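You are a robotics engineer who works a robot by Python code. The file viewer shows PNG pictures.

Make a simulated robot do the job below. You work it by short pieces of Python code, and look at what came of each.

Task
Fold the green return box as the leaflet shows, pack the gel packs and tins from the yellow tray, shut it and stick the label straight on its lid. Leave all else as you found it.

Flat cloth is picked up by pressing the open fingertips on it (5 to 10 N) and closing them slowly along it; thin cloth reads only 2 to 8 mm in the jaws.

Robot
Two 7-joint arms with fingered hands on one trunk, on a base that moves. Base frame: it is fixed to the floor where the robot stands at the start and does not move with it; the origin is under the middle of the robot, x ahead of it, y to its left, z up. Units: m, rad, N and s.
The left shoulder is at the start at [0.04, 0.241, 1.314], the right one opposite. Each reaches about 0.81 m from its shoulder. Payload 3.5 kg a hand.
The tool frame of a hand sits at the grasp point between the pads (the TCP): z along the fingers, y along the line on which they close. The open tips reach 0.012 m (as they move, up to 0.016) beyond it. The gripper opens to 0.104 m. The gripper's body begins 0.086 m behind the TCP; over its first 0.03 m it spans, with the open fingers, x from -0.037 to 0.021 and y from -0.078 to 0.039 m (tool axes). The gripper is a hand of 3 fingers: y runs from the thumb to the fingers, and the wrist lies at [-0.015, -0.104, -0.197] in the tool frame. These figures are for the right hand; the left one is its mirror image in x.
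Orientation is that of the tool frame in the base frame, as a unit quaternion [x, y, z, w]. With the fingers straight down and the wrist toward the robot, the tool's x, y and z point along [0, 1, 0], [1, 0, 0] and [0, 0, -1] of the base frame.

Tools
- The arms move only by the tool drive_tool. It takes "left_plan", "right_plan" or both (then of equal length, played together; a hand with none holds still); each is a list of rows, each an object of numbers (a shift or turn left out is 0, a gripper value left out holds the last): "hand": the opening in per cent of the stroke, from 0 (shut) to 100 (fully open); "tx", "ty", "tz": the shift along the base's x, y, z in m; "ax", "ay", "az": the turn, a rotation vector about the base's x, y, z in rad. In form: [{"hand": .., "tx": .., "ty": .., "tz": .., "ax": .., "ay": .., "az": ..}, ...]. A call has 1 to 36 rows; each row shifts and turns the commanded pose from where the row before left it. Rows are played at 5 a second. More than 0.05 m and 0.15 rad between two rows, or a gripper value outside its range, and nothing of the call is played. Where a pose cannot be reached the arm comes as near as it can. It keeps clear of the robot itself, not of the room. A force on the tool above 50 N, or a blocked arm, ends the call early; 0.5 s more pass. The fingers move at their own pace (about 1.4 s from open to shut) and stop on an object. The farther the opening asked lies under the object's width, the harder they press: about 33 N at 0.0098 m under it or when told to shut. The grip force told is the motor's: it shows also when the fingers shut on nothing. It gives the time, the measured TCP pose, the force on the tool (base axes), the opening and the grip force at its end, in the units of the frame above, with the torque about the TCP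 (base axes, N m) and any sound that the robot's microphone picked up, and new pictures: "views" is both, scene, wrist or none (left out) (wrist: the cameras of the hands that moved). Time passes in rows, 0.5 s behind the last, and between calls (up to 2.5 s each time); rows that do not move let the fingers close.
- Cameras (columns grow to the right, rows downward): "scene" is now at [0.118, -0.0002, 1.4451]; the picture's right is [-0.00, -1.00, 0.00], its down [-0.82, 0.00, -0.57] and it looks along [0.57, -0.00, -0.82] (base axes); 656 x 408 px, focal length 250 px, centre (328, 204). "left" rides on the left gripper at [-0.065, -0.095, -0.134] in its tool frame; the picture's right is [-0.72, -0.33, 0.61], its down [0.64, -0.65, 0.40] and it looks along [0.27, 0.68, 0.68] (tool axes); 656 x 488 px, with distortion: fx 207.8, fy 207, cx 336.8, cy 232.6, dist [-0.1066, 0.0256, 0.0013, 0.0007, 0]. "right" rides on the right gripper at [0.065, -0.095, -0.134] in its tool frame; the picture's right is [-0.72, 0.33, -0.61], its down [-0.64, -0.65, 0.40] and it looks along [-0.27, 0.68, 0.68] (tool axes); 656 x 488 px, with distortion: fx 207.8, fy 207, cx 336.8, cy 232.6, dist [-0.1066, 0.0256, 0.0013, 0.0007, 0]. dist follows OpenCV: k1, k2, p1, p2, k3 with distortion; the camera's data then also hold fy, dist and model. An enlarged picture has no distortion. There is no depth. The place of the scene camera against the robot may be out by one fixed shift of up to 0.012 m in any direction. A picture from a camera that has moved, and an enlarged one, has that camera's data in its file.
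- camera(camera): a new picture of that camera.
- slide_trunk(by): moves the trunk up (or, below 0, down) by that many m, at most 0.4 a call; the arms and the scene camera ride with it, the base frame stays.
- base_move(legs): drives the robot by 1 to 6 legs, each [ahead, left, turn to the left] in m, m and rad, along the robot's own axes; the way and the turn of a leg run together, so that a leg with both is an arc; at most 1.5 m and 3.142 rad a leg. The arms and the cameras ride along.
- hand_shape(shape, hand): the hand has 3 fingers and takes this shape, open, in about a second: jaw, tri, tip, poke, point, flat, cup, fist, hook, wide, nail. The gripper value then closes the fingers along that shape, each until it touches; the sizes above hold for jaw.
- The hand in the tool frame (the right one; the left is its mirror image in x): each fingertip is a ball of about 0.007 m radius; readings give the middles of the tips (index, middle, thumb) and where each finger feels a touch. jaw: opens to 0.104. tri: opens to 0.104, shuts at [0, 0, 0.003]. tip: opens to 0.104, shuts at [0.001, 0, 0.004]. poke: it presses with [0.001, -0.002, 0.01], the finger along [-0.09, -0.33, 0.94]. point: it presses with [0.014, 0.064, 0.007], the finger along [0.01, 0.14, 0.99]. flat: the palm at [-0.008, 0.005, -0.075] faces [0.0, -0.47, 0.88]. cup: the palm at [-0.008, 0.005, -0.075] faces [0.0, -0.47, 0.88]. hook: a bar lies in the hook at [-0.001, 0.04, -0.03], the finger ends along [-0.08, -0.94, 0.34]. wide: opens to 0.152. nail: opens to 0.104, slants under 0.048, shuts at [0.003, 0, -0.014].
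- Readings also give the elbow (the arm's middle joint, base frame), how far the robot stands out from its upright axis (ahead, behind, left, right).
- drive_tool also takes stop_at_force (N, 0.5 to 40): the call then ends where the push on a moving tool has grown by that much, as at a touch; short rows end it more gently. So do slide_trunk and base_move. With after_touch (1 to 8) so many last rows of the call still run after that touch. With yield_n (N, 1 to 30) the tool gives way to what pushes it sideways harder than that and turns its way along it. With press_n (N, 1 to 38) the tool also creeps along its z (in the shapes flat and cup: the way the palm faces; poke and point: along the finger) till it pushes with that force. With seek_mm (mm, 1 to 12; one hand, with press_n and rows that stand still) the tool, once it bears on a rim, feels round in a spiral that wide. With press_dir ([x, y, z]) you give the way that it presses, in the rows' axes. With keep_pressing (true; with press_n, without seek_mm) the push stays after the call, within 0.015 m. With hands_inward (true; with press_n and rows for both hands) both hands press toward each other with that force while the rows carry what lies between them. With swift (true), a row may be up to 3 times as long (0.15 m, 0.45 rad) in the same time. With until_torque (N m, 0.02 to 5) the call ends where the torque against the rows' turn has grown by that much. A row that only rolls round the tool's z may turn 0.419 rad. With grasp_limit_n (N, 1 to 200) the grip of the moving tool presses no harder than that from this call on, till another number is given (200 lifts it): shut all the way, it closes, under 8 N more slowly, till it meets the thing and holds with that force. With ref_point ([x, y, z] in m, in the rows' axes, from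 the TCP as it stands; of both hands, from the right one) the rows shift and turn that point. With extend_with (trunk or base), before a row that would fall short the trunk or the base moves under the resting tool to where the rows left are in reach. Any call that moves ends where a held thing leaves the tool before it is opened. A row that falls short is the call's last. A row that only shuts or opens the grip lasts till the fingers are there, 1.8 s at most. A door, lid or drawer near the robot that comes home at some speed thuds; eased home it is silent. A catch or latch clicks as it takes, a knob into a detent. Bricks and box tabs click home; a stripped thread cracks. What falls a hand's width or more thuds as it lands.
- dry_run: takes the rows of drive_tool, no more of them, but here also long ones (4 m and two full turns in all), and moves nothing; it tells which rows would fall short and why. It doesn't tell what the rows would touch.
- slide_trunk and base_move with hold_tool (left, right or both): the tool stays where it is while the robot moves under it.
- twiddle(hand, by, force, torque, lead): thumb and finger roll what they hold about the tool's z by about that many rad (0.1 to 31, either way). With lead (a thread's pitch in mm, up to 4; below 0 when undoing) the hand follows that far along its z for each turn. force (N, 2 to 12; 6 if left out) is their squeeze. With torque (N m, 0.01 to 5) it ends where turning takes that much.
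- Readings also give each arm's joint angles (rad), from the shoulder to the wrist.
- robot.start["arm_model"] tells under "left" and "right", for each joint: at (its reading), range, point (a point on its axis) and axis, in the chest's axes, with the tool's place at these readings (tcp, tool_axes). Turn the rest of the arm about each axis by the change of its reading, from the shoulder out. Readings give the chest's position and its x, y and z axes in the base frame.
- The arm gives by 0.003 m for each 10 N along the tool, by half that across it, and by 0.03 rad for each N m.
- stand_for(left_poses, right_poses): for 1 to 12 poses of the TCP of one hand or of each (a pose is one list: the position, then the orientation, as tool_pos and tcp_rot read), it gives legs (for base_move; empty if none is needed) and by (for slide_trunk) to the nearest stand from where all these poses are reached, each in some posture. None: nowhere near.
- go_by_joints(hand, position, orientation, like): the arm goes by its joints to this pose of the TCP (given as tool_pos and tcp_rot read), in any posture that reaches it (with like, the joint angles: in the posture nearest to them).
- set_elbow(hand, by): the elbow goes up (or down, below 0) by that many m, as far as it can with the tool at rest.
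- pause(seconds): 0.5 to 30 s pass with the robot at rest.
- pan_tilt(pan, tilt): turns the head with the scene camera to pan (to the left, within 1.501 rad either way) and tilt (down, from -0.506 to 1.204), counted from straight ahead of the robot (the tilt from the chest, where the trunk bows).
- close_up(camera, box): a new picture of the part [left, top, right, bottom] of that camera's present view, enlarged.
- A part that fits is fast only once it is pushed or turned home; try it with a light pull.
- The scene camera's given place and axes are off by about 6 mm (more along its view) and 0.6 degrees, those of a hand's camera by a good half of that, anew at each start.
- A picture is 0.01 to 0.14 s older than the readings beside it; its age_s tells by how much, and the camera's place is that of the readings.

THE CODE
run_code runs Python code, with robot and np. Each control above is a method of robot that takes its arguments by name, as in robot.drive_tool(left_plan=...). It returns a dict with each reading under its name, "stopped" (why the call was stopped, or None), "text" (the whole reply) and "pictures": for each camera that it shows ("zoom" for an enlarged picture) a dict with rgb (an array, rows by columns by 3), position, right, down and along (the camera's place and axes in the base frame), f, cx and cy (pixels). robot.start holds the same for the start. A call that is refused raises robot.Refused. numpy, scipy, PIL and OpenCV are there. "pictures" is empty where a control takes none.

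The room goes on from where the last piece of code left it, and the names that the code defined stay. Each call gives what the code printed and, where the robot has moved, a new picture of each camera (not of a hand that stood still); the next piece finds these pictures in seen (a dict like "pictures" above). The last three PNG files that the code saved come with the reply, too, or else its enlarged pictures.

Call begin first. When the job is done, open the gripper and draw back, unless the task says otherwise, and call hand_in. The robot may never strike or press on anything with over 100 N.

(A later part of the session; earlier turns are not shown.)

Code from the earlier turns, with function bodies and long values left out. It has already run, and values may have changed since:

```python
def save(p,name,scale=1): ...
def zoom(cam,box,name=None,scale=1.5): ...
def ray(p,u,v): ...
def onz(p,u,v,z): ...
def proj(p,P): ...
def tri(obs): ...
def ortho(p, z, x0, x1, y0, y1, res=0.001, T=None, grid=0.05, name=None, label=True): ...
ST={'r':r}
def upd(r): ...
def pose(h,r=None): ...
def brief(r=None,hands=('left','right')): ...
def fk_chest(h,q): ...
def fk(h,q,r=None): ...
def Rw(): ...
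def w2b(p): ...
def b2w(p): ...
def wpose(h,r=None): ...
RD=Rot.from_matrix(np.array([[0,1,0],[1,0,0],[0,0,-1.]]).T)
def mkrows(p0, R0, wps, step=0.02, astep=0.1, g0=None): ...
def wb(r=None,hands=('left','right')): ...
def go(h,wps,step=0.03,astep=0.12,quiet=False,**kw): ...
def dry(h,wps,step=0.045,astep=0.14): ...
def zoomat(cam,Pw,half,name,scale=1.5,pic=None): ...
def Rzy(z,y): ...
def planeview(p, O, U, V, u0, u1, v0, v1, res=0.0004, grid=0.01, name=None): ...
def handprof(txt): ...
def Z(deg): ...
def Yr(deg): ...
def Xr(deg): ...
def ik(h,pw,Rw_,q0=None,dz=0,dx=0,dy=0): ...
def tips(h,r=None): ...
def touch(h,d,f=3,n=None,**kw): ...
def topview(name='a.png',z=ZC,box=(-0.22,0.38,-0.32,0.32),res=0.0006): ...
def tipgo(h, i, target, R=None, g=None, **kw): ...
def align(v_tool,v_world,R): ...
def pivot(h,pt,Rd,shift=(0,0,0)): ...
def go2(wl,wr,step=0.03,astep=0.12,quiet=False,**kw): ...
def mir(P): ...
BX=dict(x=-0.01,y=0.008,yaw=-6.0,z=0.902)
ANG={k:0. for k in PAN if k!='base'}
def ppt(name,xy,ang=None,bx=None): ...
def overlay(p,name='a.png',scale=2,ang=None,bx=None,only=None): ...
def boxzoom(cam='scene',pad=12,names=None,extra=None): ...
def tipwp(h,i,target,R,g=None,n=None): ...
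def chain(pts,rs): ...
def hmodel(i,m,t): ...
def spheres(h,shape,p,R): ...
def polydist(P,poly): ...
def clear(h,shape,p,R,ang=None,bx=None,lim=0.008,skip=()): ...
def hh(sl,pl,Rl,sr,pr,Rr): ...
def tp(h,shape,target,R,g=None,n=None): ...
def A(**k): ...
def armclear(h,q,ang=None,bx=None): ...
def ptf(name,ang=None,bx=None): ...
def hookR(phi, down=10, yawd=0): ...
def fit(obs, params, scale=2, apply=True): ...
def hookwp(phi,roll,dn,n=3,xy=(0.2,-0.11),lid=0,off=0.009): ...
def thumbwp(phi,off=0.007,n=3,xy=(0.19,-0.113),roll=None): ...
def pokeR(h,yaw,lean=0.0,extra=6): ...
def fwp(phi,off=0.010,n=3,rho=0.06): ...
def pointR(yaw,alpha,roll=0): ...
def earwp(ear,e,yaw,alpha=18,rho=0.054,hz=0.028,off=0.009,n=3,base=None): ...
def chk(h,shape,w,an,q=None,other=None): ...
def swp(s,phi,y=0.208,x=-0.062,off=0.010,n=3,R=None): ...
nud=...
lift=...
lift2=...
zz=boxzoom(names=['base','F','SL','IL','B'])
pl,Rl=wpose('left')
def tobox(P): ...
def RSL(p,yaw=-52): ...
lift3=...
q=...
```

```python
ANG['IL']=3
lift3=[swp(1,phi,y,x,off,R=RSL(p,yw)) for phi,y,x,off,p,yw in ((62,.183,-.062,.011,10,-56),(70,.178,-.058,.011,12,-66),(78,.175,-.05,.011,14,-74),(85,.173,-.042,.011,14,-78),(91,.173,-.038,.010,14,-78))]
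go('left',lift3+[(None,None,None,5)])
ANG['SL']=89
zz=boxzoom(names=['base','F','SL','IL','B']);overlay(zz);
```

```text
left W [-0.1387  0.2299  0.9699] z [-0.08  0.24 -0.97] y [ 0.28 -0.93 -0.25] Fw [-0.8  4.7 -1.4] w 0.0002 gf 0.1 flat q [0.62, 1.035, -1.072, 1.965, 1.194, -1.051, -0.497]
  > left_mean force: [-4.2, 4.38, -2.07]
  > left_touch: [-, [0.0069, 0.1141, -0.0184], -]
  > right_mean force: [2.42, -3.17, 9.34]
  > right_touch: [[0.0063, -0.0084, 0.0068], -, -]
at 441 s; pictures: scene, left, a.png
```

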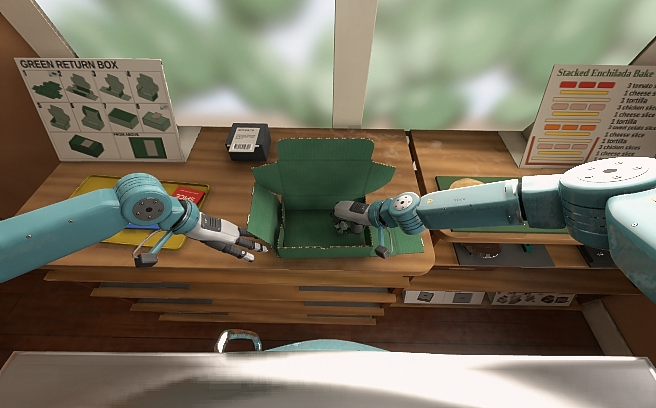

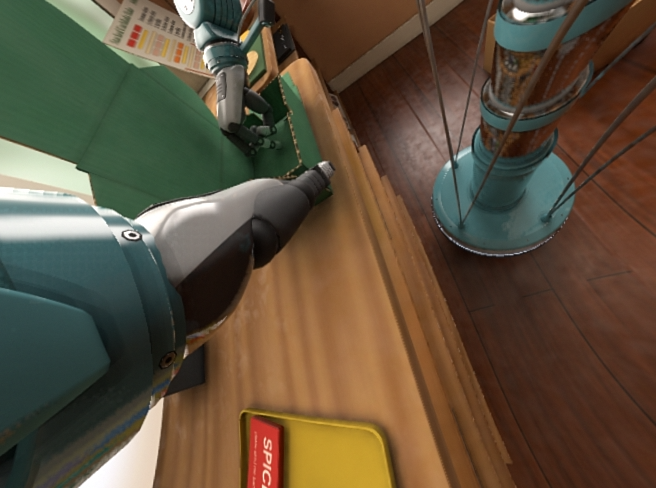

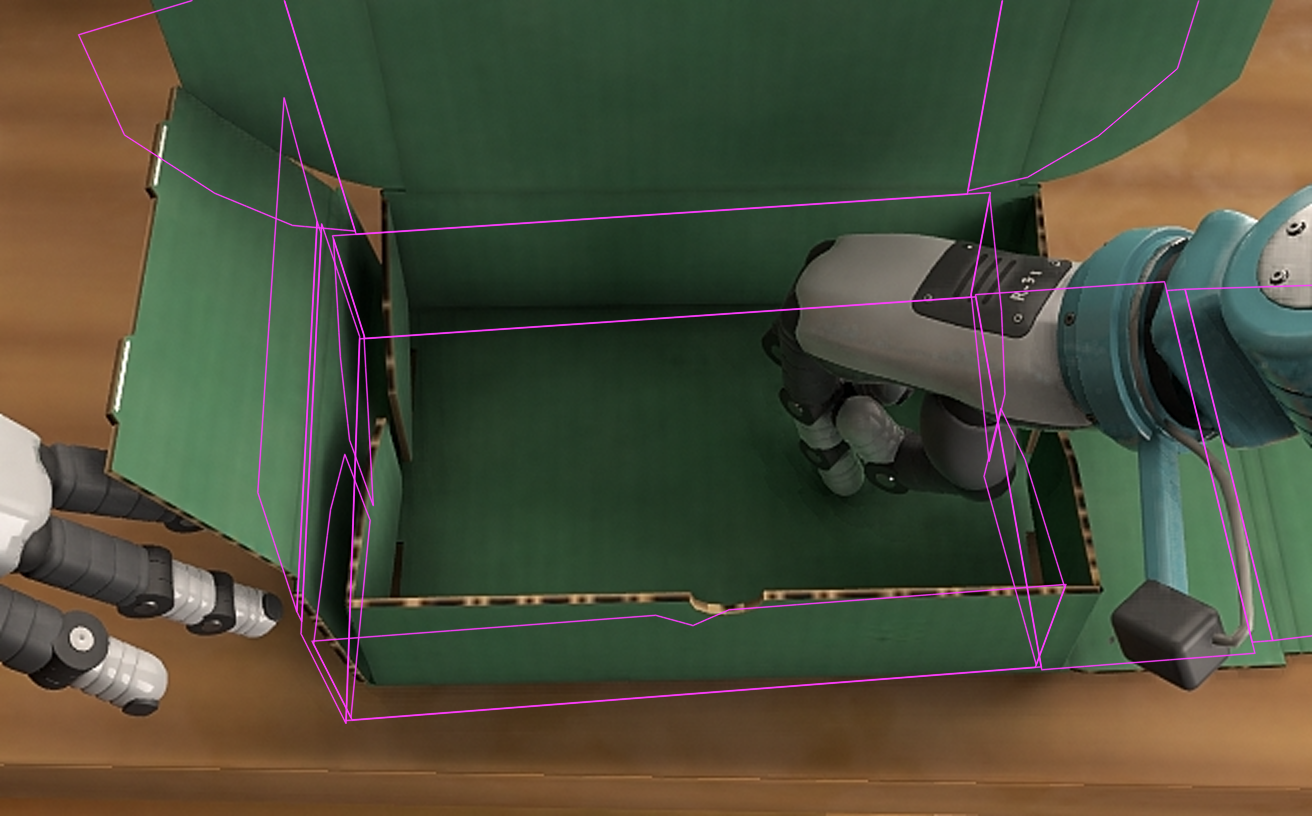

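```python
pl,Rl=wpose('left')
go('left',[(pl+[-0.012,0.02,-0.002],None,None,5),(pl+[-0.06,0.06,-0.0],None,None,6),(pl+[-0.09,0.08,0.0],None,None,3)])
wb(hands=('right',))
BX.update(x=-0.038,y=0.0,yaw=1.5);ANG.update(SL=42,IL=0)
zz=boxzoom();overlay(zz);
```

```text
left W [-0.2285  0.3088  0.9714] z [-0.07  0.23 -0.97] y [ 0.28 -0.93 -0.24] Fw [ 1.  -0.2  0.3] w 0.0002 gf 0.0 flat q [0.4, 1.445, -1.086, 2.159, 1.297, -0.731, -0.637]
  > right_touch: [[0.0062, -0.008, 0.0068], -, -]
right W [-0.0343 -0.0393  0.911 ] z [ 0.05  0.25 -0.97] y [0.54 0.81 0.24] Fw [-0.4 -3.1  8.7] w 0.0001 gf 0.1 poke q [1.178, 0.461, -2.056, 1.433, -0.326, -0.101, 1.721]
  > right_touch: [[0.0062, -0.008, 0.0068], -, -]
at 445 s; pictures: scene, left, a.png
```

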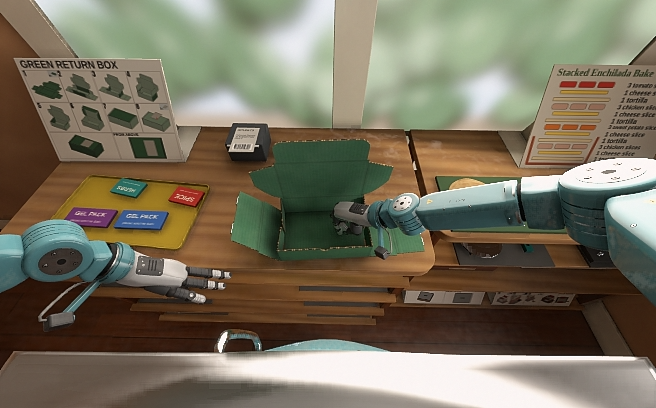

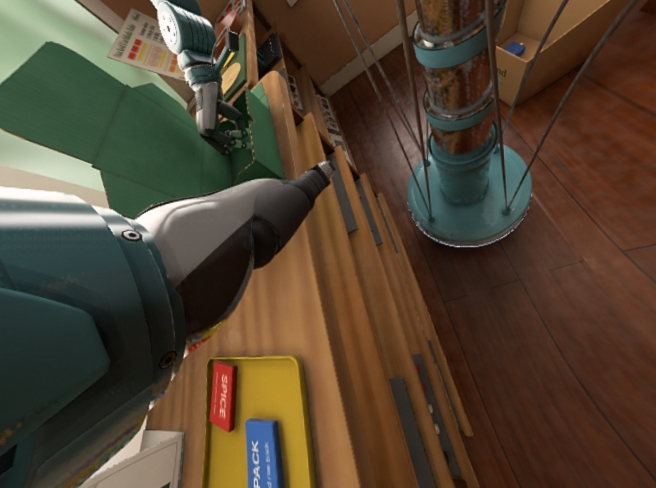

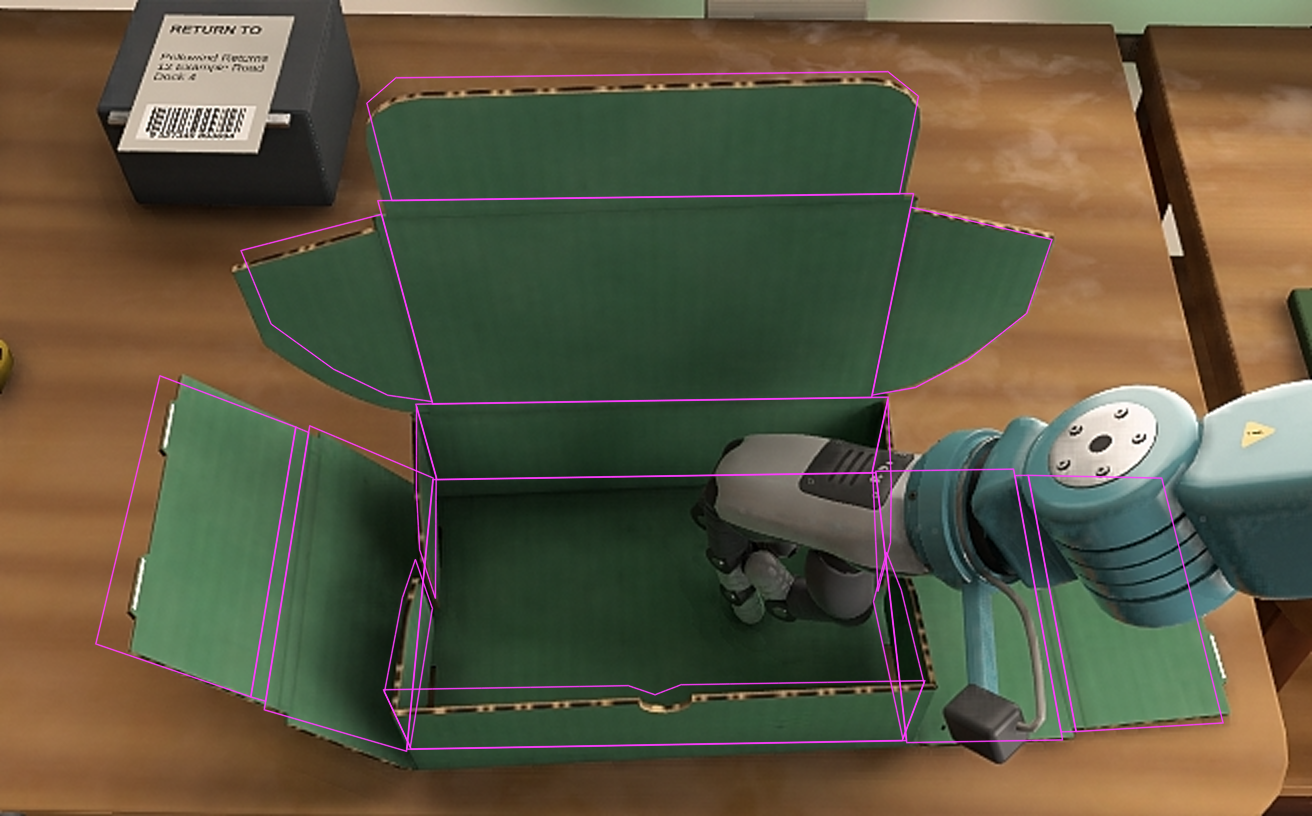

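```python
fit([(zz,'IL',(.068,.263),(184,375)),(zz,'IL',(-.068,.263),(133,652)),(zz,'SL',(.075,.187),(319,426)),(zz,'SL',(-.075,.187),(288,723)),(zz,'F',(-.1455,.113),(394,713)),(zz,'F',(-.1455,-.113),(935,686)),(zz,'B',(.143,.113),(413,412)),(zz,'dL',(.258,.166),(233,270)),(zz,'dR',(.258,-.166),(1053,236)),(zz,'base',(-.074,.115),(410,768)),(zz,'IR',(-.068,-.263),(1228,714))],['x','y','yaw','SL','B','F'])
RLD=Z(-25+BX['yaw'])*Yr(-5)*RD
def lidwp(B,off): return tp('left','flat',ppt('lid',[0.25,0.085,off],A(B=B,lid=0)),RLD)
q=None
for B in (92,80): q=chk('left','flat',lidwp(B,0.009),A(B=B,lid=0),q,'poke')
pl,Rl=wpose('left')
go('left',[(pl+[0.0,0,0.09],None,None),(lidwp(92,0.09)[0]+[0,0.02,0.02],RLD,None),lidwp(92,0.03)])
go('left',[lidwp(92,0.009),lidwp(85,0.009),lidwp(78,0.009),(None,None,None,4)],step=0.008)
go('left',[lidwp(85,0.009),lidwp(90,0.07)],step=0.015,quiet=True)
ANG.update(B=85,lid=0)
zz=boxzoom();overlay(zz);
```

```text
{'x': -0.0425, 'y': -0.0019, 'yaw': 3.4613, 'SL': 51.747, 'B': 91.6639, 'F': 85.6274} res px [-1. -3. -1. -3.  1.  6. -1. -0. -2. -0.  1.  0. -0.  6.  3. -1. -3.  1.  4. -2.  1. -1.]
[-0.089  0.114  1.052] [ 0.36  0.67 -0.76  2.29  0.32 -1.35  0.64] ikerr 0.0 0.0 | lid/m3:2  | i3-palm:114
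[-0.052  0.116  1.052] [ 0.44  0.63 -0.75  2.16  0.39 -1.31  0.59] ikerr 0.0 0.0 | lid/m3:2  | t3-palm:112
left W [-0.1975  0.2183  1.0638] z [-0.03  0.08 -1.  ] y [ 0.68 -0.73 -0.08] Fw [ 0.2 -0.7 -0.3] w 0.0002 gf 0.1 flat q [0.473, 1.403, -0.953, 2.51, 0.86, -0.878, 0.339]
  > left hand out of reach, approached as far as the arm can: row 8 (row 8: joint 4 at its end (1 is at the shoulder); short by 0.024 m and 0.122 rad)
  > right_touch: [[0.0059, -0.0089, 0.0072], -, -]
left W [-0.0451  0.1173  1.0532] z [ 0.09 -0.03 -1.  ] y [ 0.93 -0.37  0.09] Fw [-0.1 -0.7 -0.2] w 0.0002 gf 0.0 flat q [0.614, 0.735, -0.955, 2.142, 0.426, -1.234, 0.75]
  > left_mean force: [0.03, -0.19, -0.06]
  > right_mean force: [0.0, -0.82, 8.47]
  > right_touch: [[0.0054, -0.0076, 0.007], -, -]
at 455 s; pictures: scene, left, a.png
```

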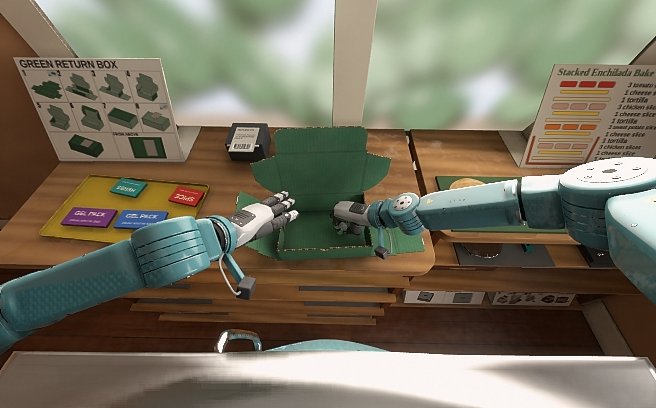

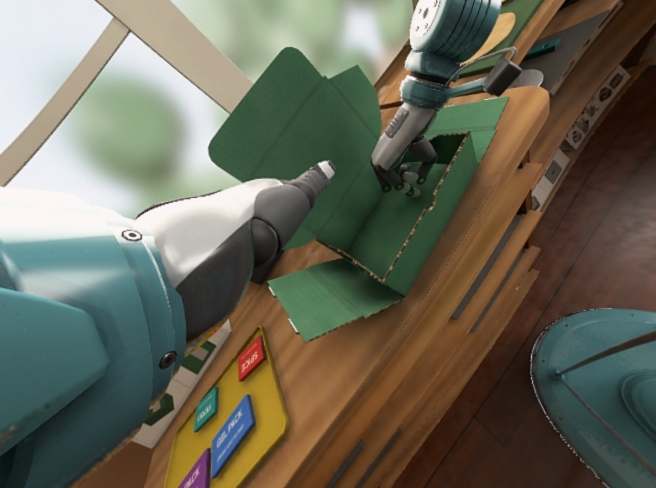

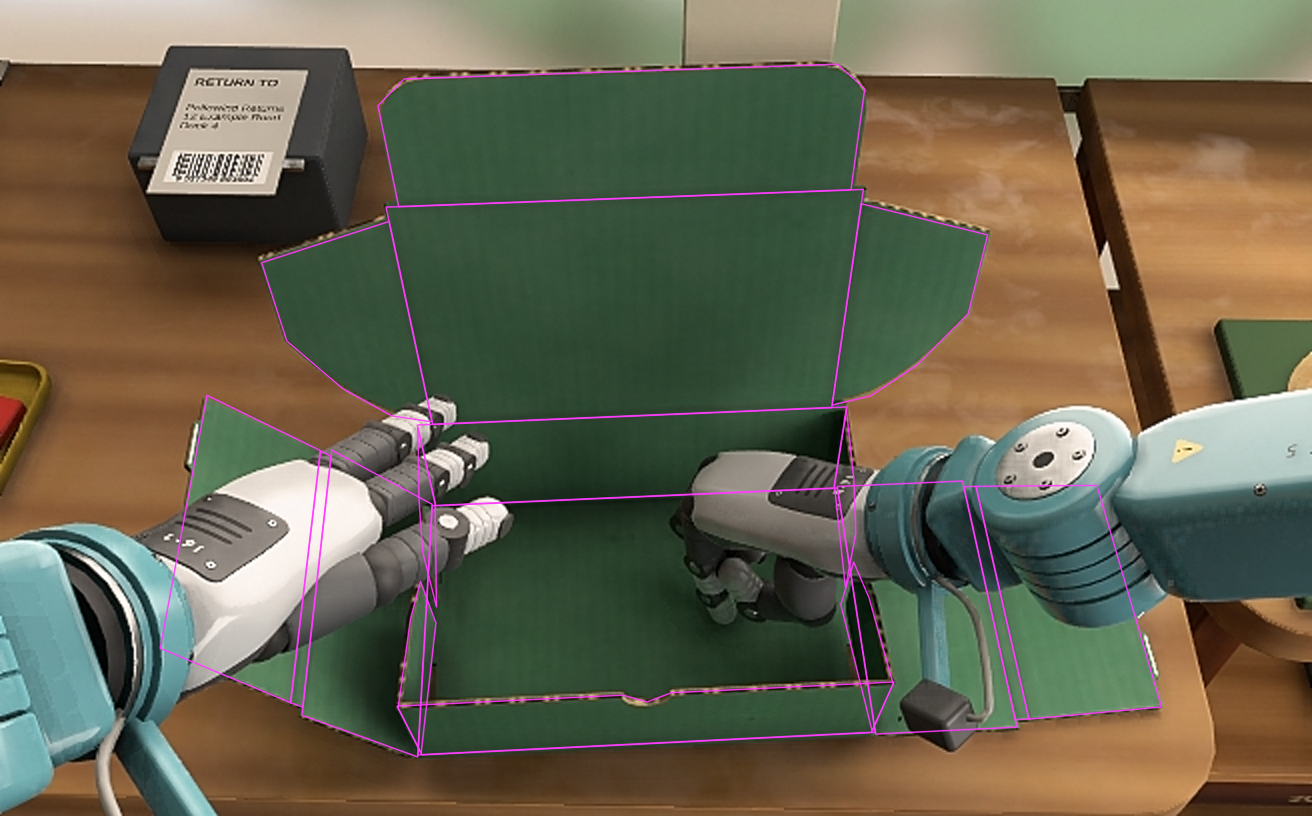

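```python
ANG.update(B=84.7)
def sang(s,phi,psi):
    n_='L' if s==1 else 'R';return A(**{'S'+n_:phi,'sp'+n_:psi/2,'I'+n_:psi/2})
def iwp(s,phi,psi,pitch,rho=0.05,x=0.012,off=0.0095,n=3,yaw=72):
    n_='L' if s==1 else 'R';h='left' if s==1 else 'right'
    return tp(h,'flat',ppt('I'+n_,[x,s*(0.194+rho),-off],sang(s,phi,psi)),Z(-s*yaw+BX['yaw'])*Yr(pitch)*RD,None,n)
plan=[(52,0,-5),(65,0,-3),(78,3,0),(89,10,3),(90,30,6),(90,50,10),(90,70,16),(90,90,24),(90,110,32),(90,128,40)]
q=None
for phi,psi,pi in plan: q=chk('left','flat',iwp(1,phi,psi,pi),sang(1,phi,psi),q,'poke')
```

```text
[-0.091  0.292  0.973] [ 0.13  0.83 -0.21  1.65  1.48 -1.2  -1.13] ikerr 0.0 0.0 | IL/i2:2 IL/i3:0 IL/m2:1 IL/m3:0  | m3-i1:214
[-0.09   0.269  0.993] [ 0.17  0.83 -0.25  1.75  1.4  -1.23 -0.98] ikerr 0.0 0.0 | IL/i2:5 IL/i3:1 IL/m2:5 IL/m3:0  | m3-i1:191
[-0.088  0.241  1.011] [ 0.24  0.8  -0.31  1.85  1.3  -1.29 -0.81] ikerr 0.0 0.0 | IL/i3:3 IL/m3:0  | m3-i1:163
[-0.087  0.21   1.021] [ 0.32  0.74 -0.39  1.91  1.19 -1.36 -0.67] ikerr 0.0 0.0 | IL/i3:4 IL/m3:1  | m3-i1:133
[-0.085  0.19   1.024] [ 0.38  0.69 -0.46  1.92  1.11 -1.42 -0.58] ikerr 0.0 0.0 | IL/i3:6 IL/m3:1  | m3-i1:112
[-0.084  0.173  1.022] [ 0.45  0.63 -0.53  1.91  1.02 -1.49 -0.51] ikerr 0.0 0.0 | IL/i3:8 IL/m3:1  | m3-i1:94
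[-0.083  0.16   1.019] [ 0.52  0.56 -0.62  1.88  0.94 -1.58 -0.44] ikerr 0.0 0.0 | IL/m3:1  | m3-i1:79
[-0.082  0.15   1.017] [ 0.61  0.48 -0.72  1.81  0.85 -1.7  -0.38] ikerr 0.0 0.0 | IL/m3:1  | m3-i1:72
[-0.08   0.144  1.012] [ 0.69  0.4  -0.81  1.71  0.79 -1.79 -0.35] ikerr 0.0 0.0 | IL/m3:1  | m3-m1:71
[-0.078  0.143  1.009] [ 0.75  0.33 -0.89  1.6   0.74 -1.88 -0.33] ikerr 0.0 0.0 | IL/m3:1  | m3-m1:73
at 455 s; pictures: none, as the robot has not moved
```

```python
w0=iwp(1,52,0,-5,off=0.025)
go('left',[(w0[0]+[-0.02,0.0,0.11],w0[1],None),(w0[0]+[0,0.03,0.07],w0[1],None),(w0[0]+[0,0.03,0.0],w0[1],None),w0[:3]],step=0.02)
go('left',[iwp(1,*a) for a in plan[:4]]+[(None,None,None,3)])
ANG.update(sang(1,89,10))
zz=boxzoom(names=['base','F','SL','IL','B']);overlay(zz);
```

```text
left W [-0.0914  0.3041  0.9635] z [ 0.03 -0.08 -1.  ] y [ 0.36 -0.93  0.09] Fw [-0.8 -0.9  0.3] w 0.0002 gf 0.0 flat q [0.56, 1.171, -1.028, 1.597, 1.957, -0.754, -1.276]
  > right_touch: [[0.0064, -0.0082, 0.0071], -, -]
left W [-0.0874  0.2123  1.0227] z [-0.02  0.05 -1.  ] y [ 0.37 -0.93 -0.05] Fw [0.3 0.4 0.4] w 0.0002 gf 0.1 flat q [0.827, 1.08, -1.162, 1.913, 1.443, -0.883, -0.534]
  > left_mean force: [-0.02, 1.11, 0.19]
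  > left_touch: [-, [0.0062, 0.1155, -0.0203], -]
  > right_mean force: [0.27, -0.93, 8.55]
  > right_touch: [[0.0059, -0.0098, 0.0064], -, -]
at 463 s; pictures: scene, left, a.png
```

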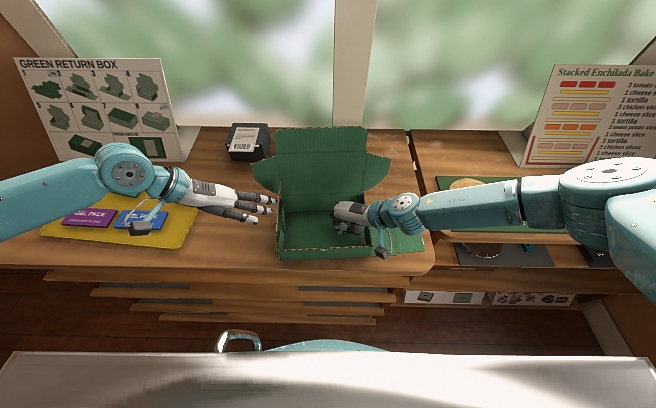

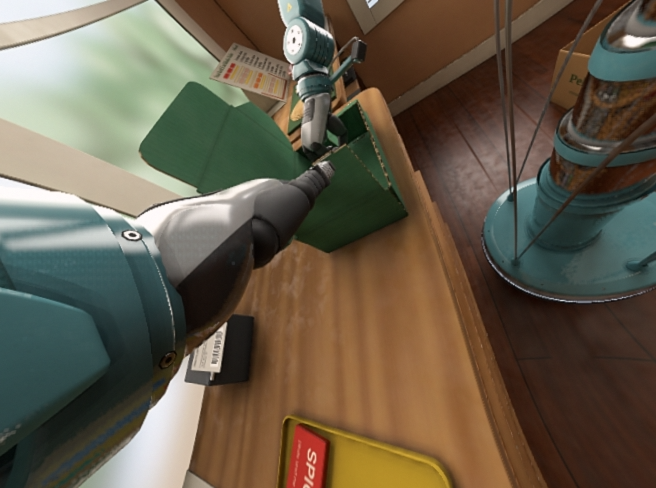

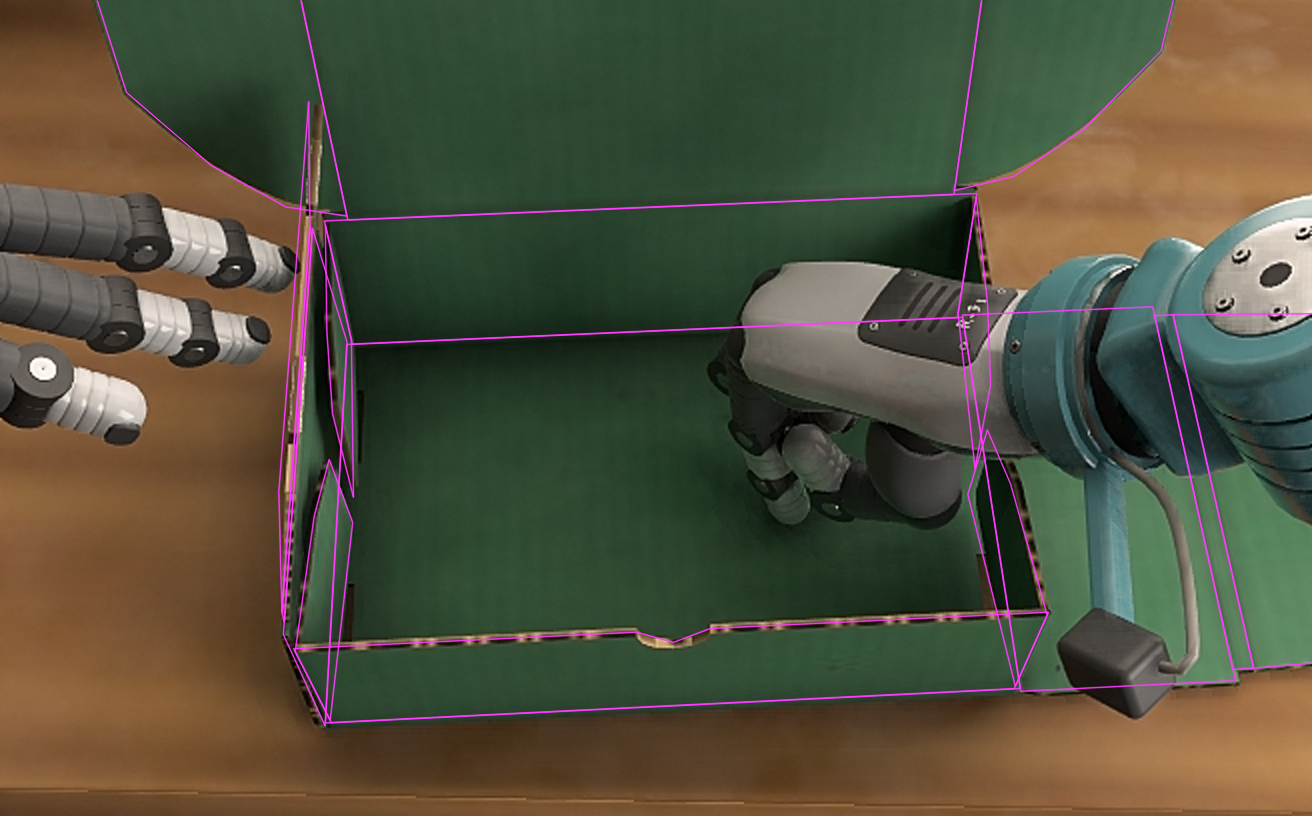

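```python
go('left',[iwp(1,*a) for a in ((90,25,5),(90,40,8),(90,55,12),(90,70,16),(90,85,22))]+[(None,None,None,3)]);wb(hands=('right',))
ANG.update(sang(1,90,85))
zz=boxzoom(names=['base','F','SL','IL','B']);overlay(zz);
zl=boxzoom('left',names=['SL','IL','eFL','spL']);overlay(zl,'b.png',1.5,only=['SL','spL','IL','eFL']);
```

```text
left W [-0.0814  0.1515  1.0181] z [-0.14  0.34 -0.93] y [ 0.34 -0.86 -0.37] Fw [ 1.  -0.1  2.7] w 0.0002 gf 0.1 flat q [1.004, 0.723, -1.288, 1.833, 1.157, -1.295, -0.159]
  > left_mean force: [0.24, 0.31, 1.91]
  > left_touch: [-, [0.0089, 0.1105, -0.0145], -]
  > right_mean force: [-0.27, -1.01, 8.48]
  > right_touch: [[0.0061, -0.008, 0.0074], -, -]
right W [-0.0354 -0.0392  0.9106] z [ 0.05  0.25 -0.97] y [0.53 0.81 0.24] Fw [-0.4 -1.1  8.3] w 0.0001 gf 0.1 poke q [1.18, 0.463, -2.056, 1.435, -0.325, -0.101, 1.721]
  > left_mean force: [0.24, 0.31, 1.91]
  > left_touch: [-, [0.0089, 0.1105, -0.0145], -]
  > right_mean force: [-0.27, -1.01, 8.48]
  > right_touch: [[0.0061, -0.008, 0.0074], -, -]
at 466 s; pictures: scene, left, a.png, b.png
```

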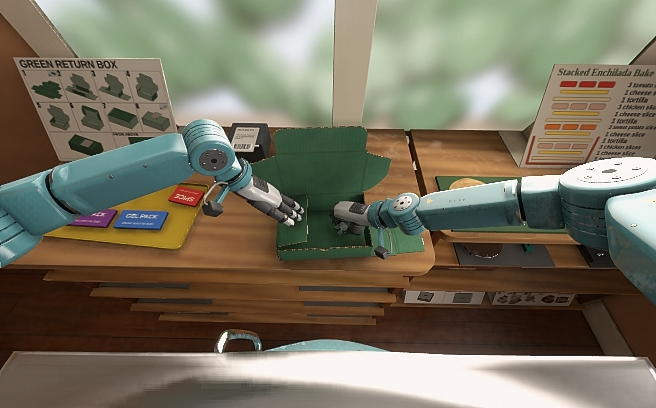

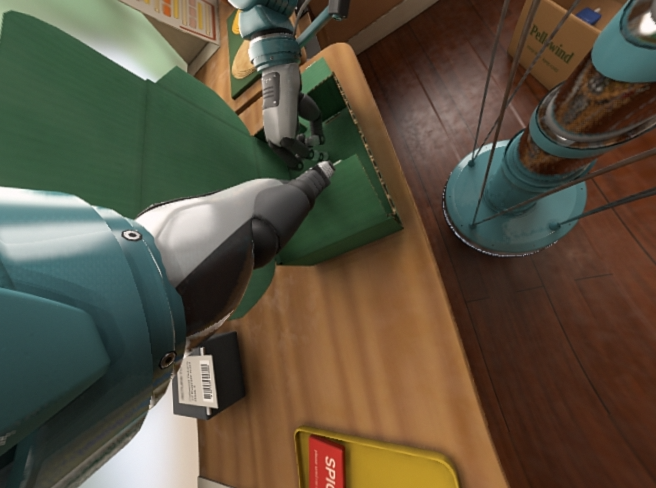

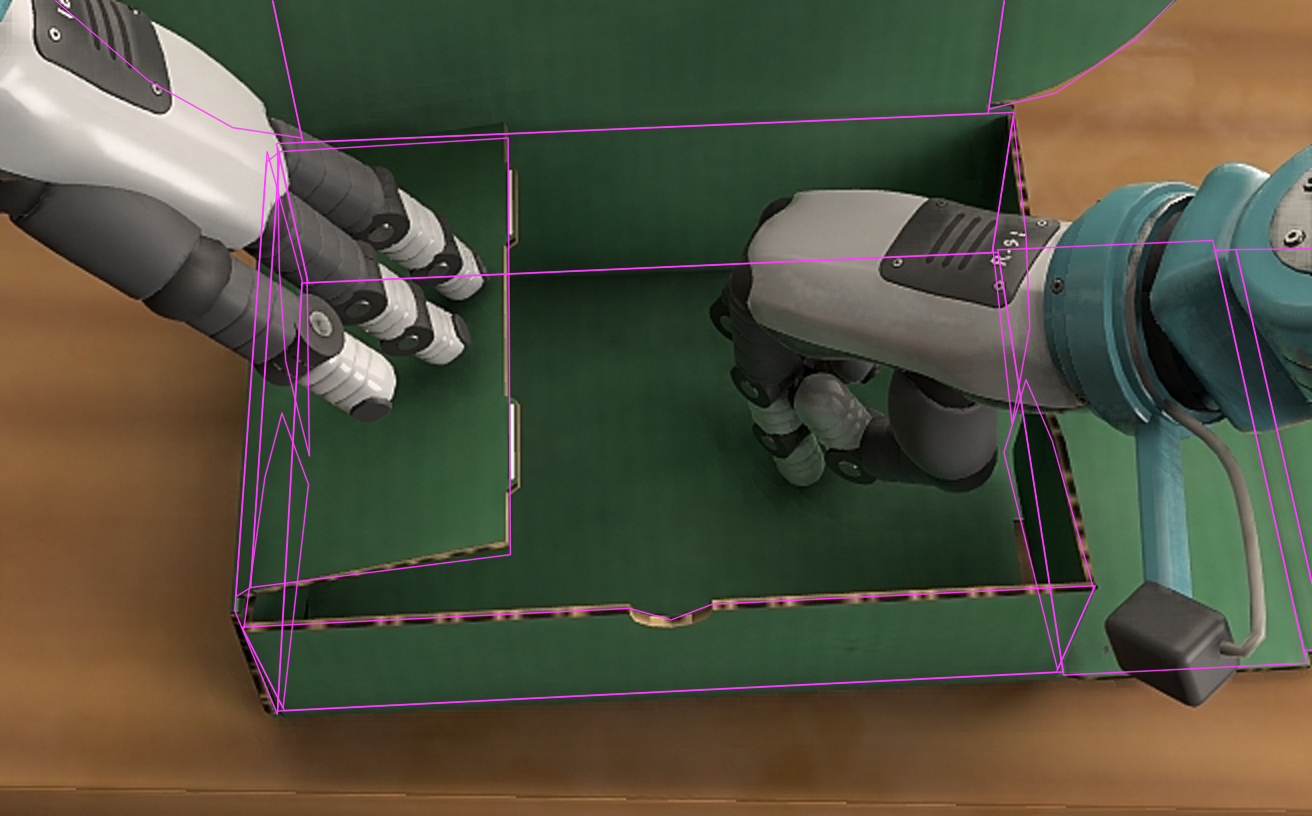

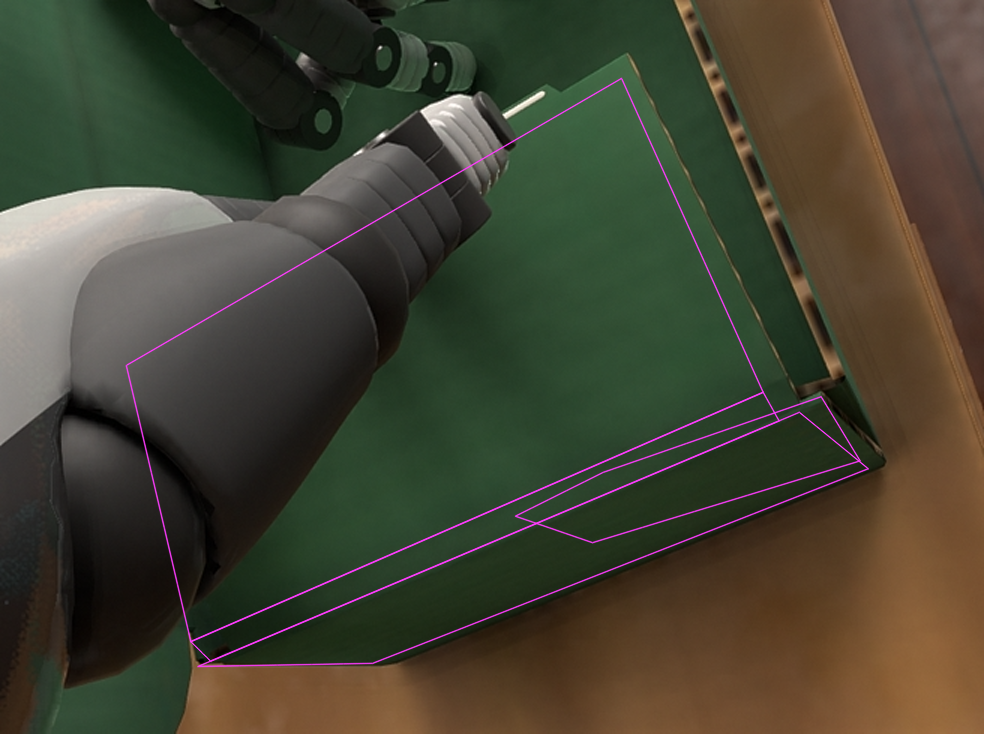

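```python
def sang(s,phi,psi):
    n_='L' if s==1 else 'R';sp=min(0.75*psi,90);return A(**{'S'+n_:phi,'sp'+n_:sp,'I'+n_:psi-sp})
go('left',[iwp(1,*a) for a in ((90,100,27),(90,112,32),(90,122,35),(90,132,37))]+[(None,None,None,5)])
ANG.update(sang(1,90,128))
zz=boxzoom(names=['base','F','SL','IL','B']);overlay(zz);
zl=boxzoom('left',names=['SL','IL','eFL','spL']);overlay(zl,'b.png',1.5,only=['SL','spL','IL','eFL']);
```

```text
left W [-0.0787  0.1443  0.9969] z [-0.22  0.57 -0.79] y [ 0.29 -0.74 -0.61] Fw [0.4 0.6 1.4] w 0.0002 gf 0.1 flat q [1.066, 0.506, -1.398, 1.616, 1.107, -1.501, -0.122]
  > left_mean force: [0.38, -0.52, 2.05]
  > left_touch: [-, [0.0113, 0.1068, -0.0144], -]
  > right_mean force: [0.08, -0.89, 8.47]
  > right_touch: [[0.0053, -0.0083, 0.0074], -, -]
at 470 s; pictures: scene, left, a.png, b.png
```

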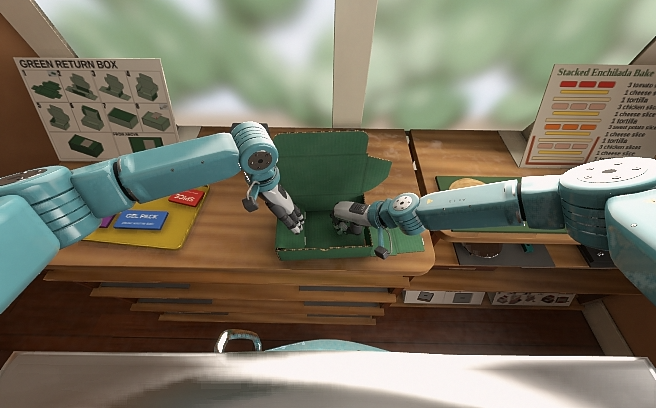

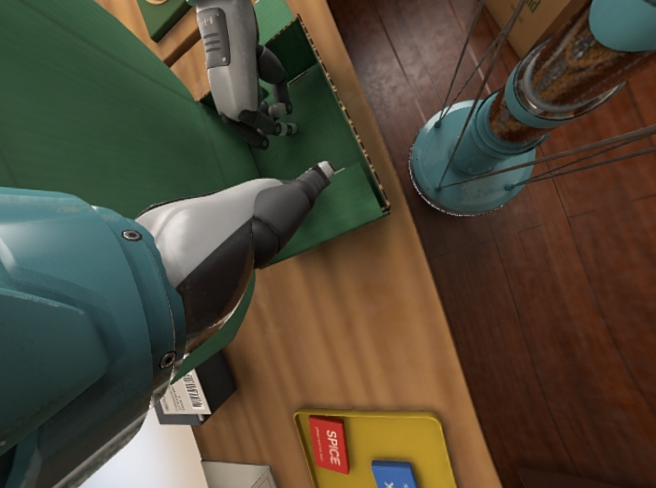

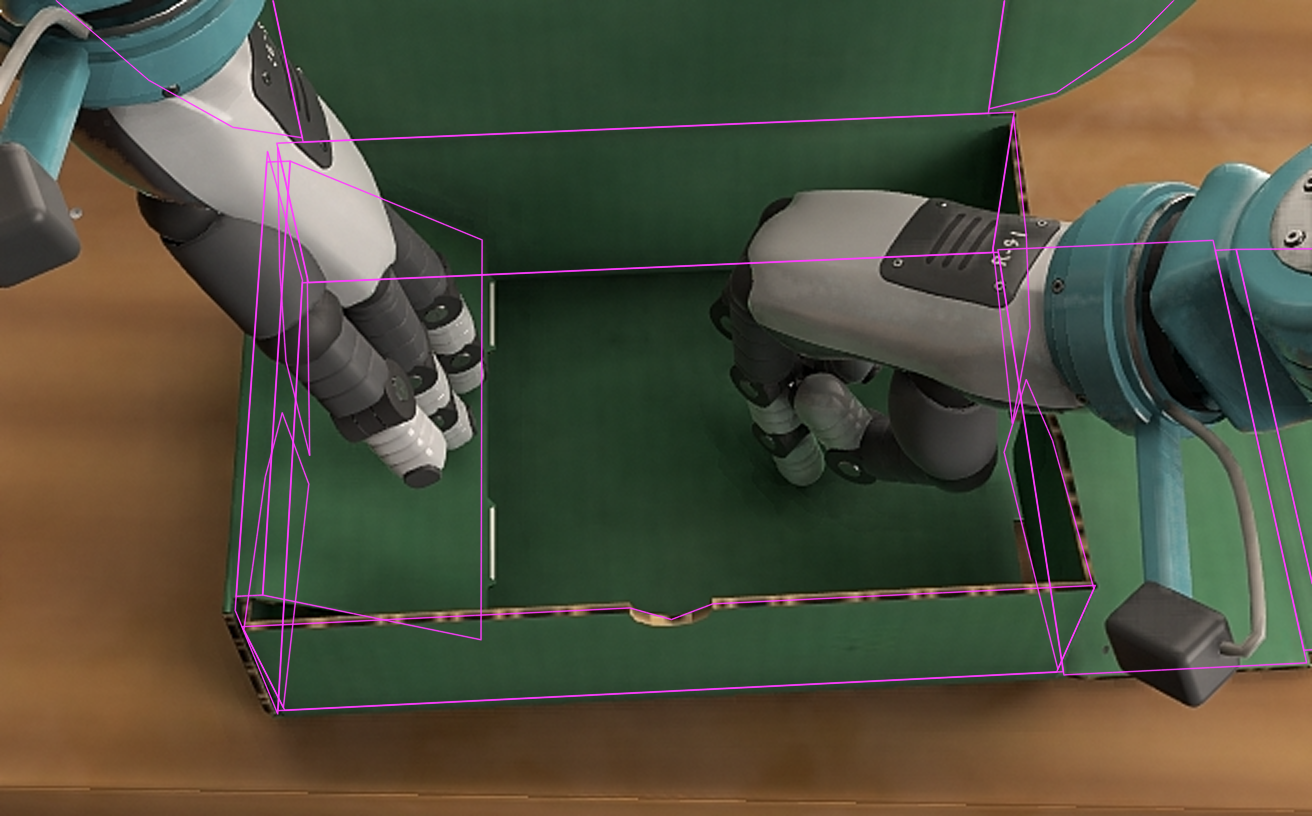

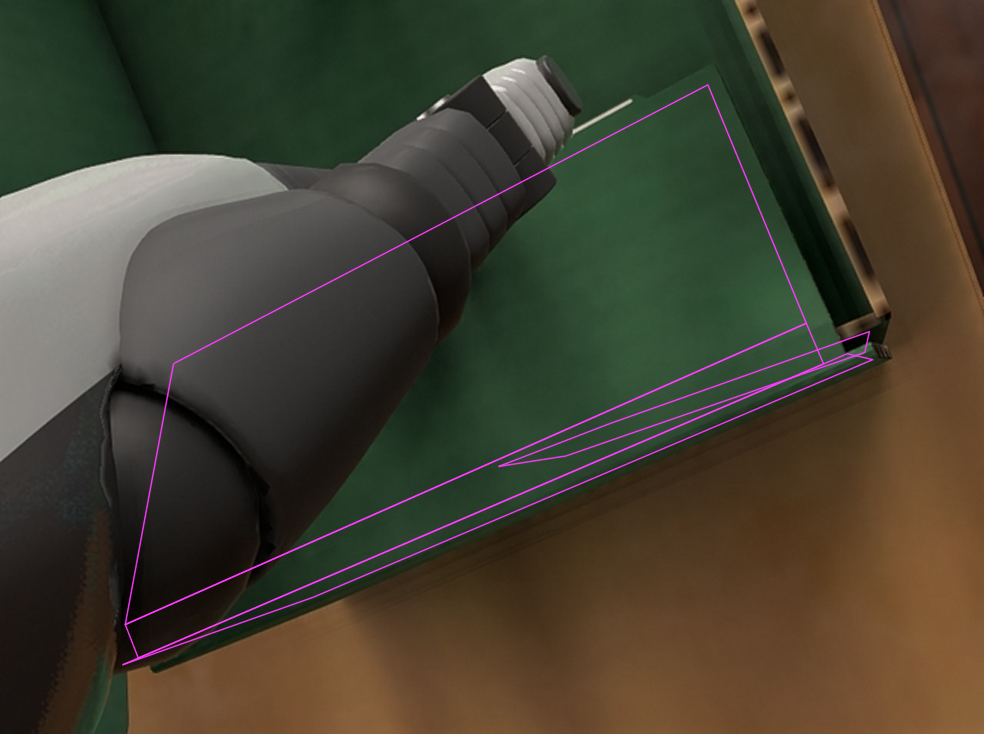

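```python
go('left',[iwp(1,*a,off=0.012) for a in ((90,110,32),(88,90,25),(80,75,18),(72,60,12))],quiet=True)
pl,Rl=wpose('left')
go('left',[(pl+[-0.01,0.05,0.05],None,None)],quiet=True)
ANG.update(sang(1,62,75))
zz=boxzoom(names=['base','F','SL','IL','B']);overlay(zz);
zl=boxzoom('left',names=['SL','IL','eFL','spL','F']);overlay(zl,'b.png',1.5,only=['SL','spL','IL','eFL']);
```

```text
at 474 s; pictures: scene, left, a.png, b.png
```

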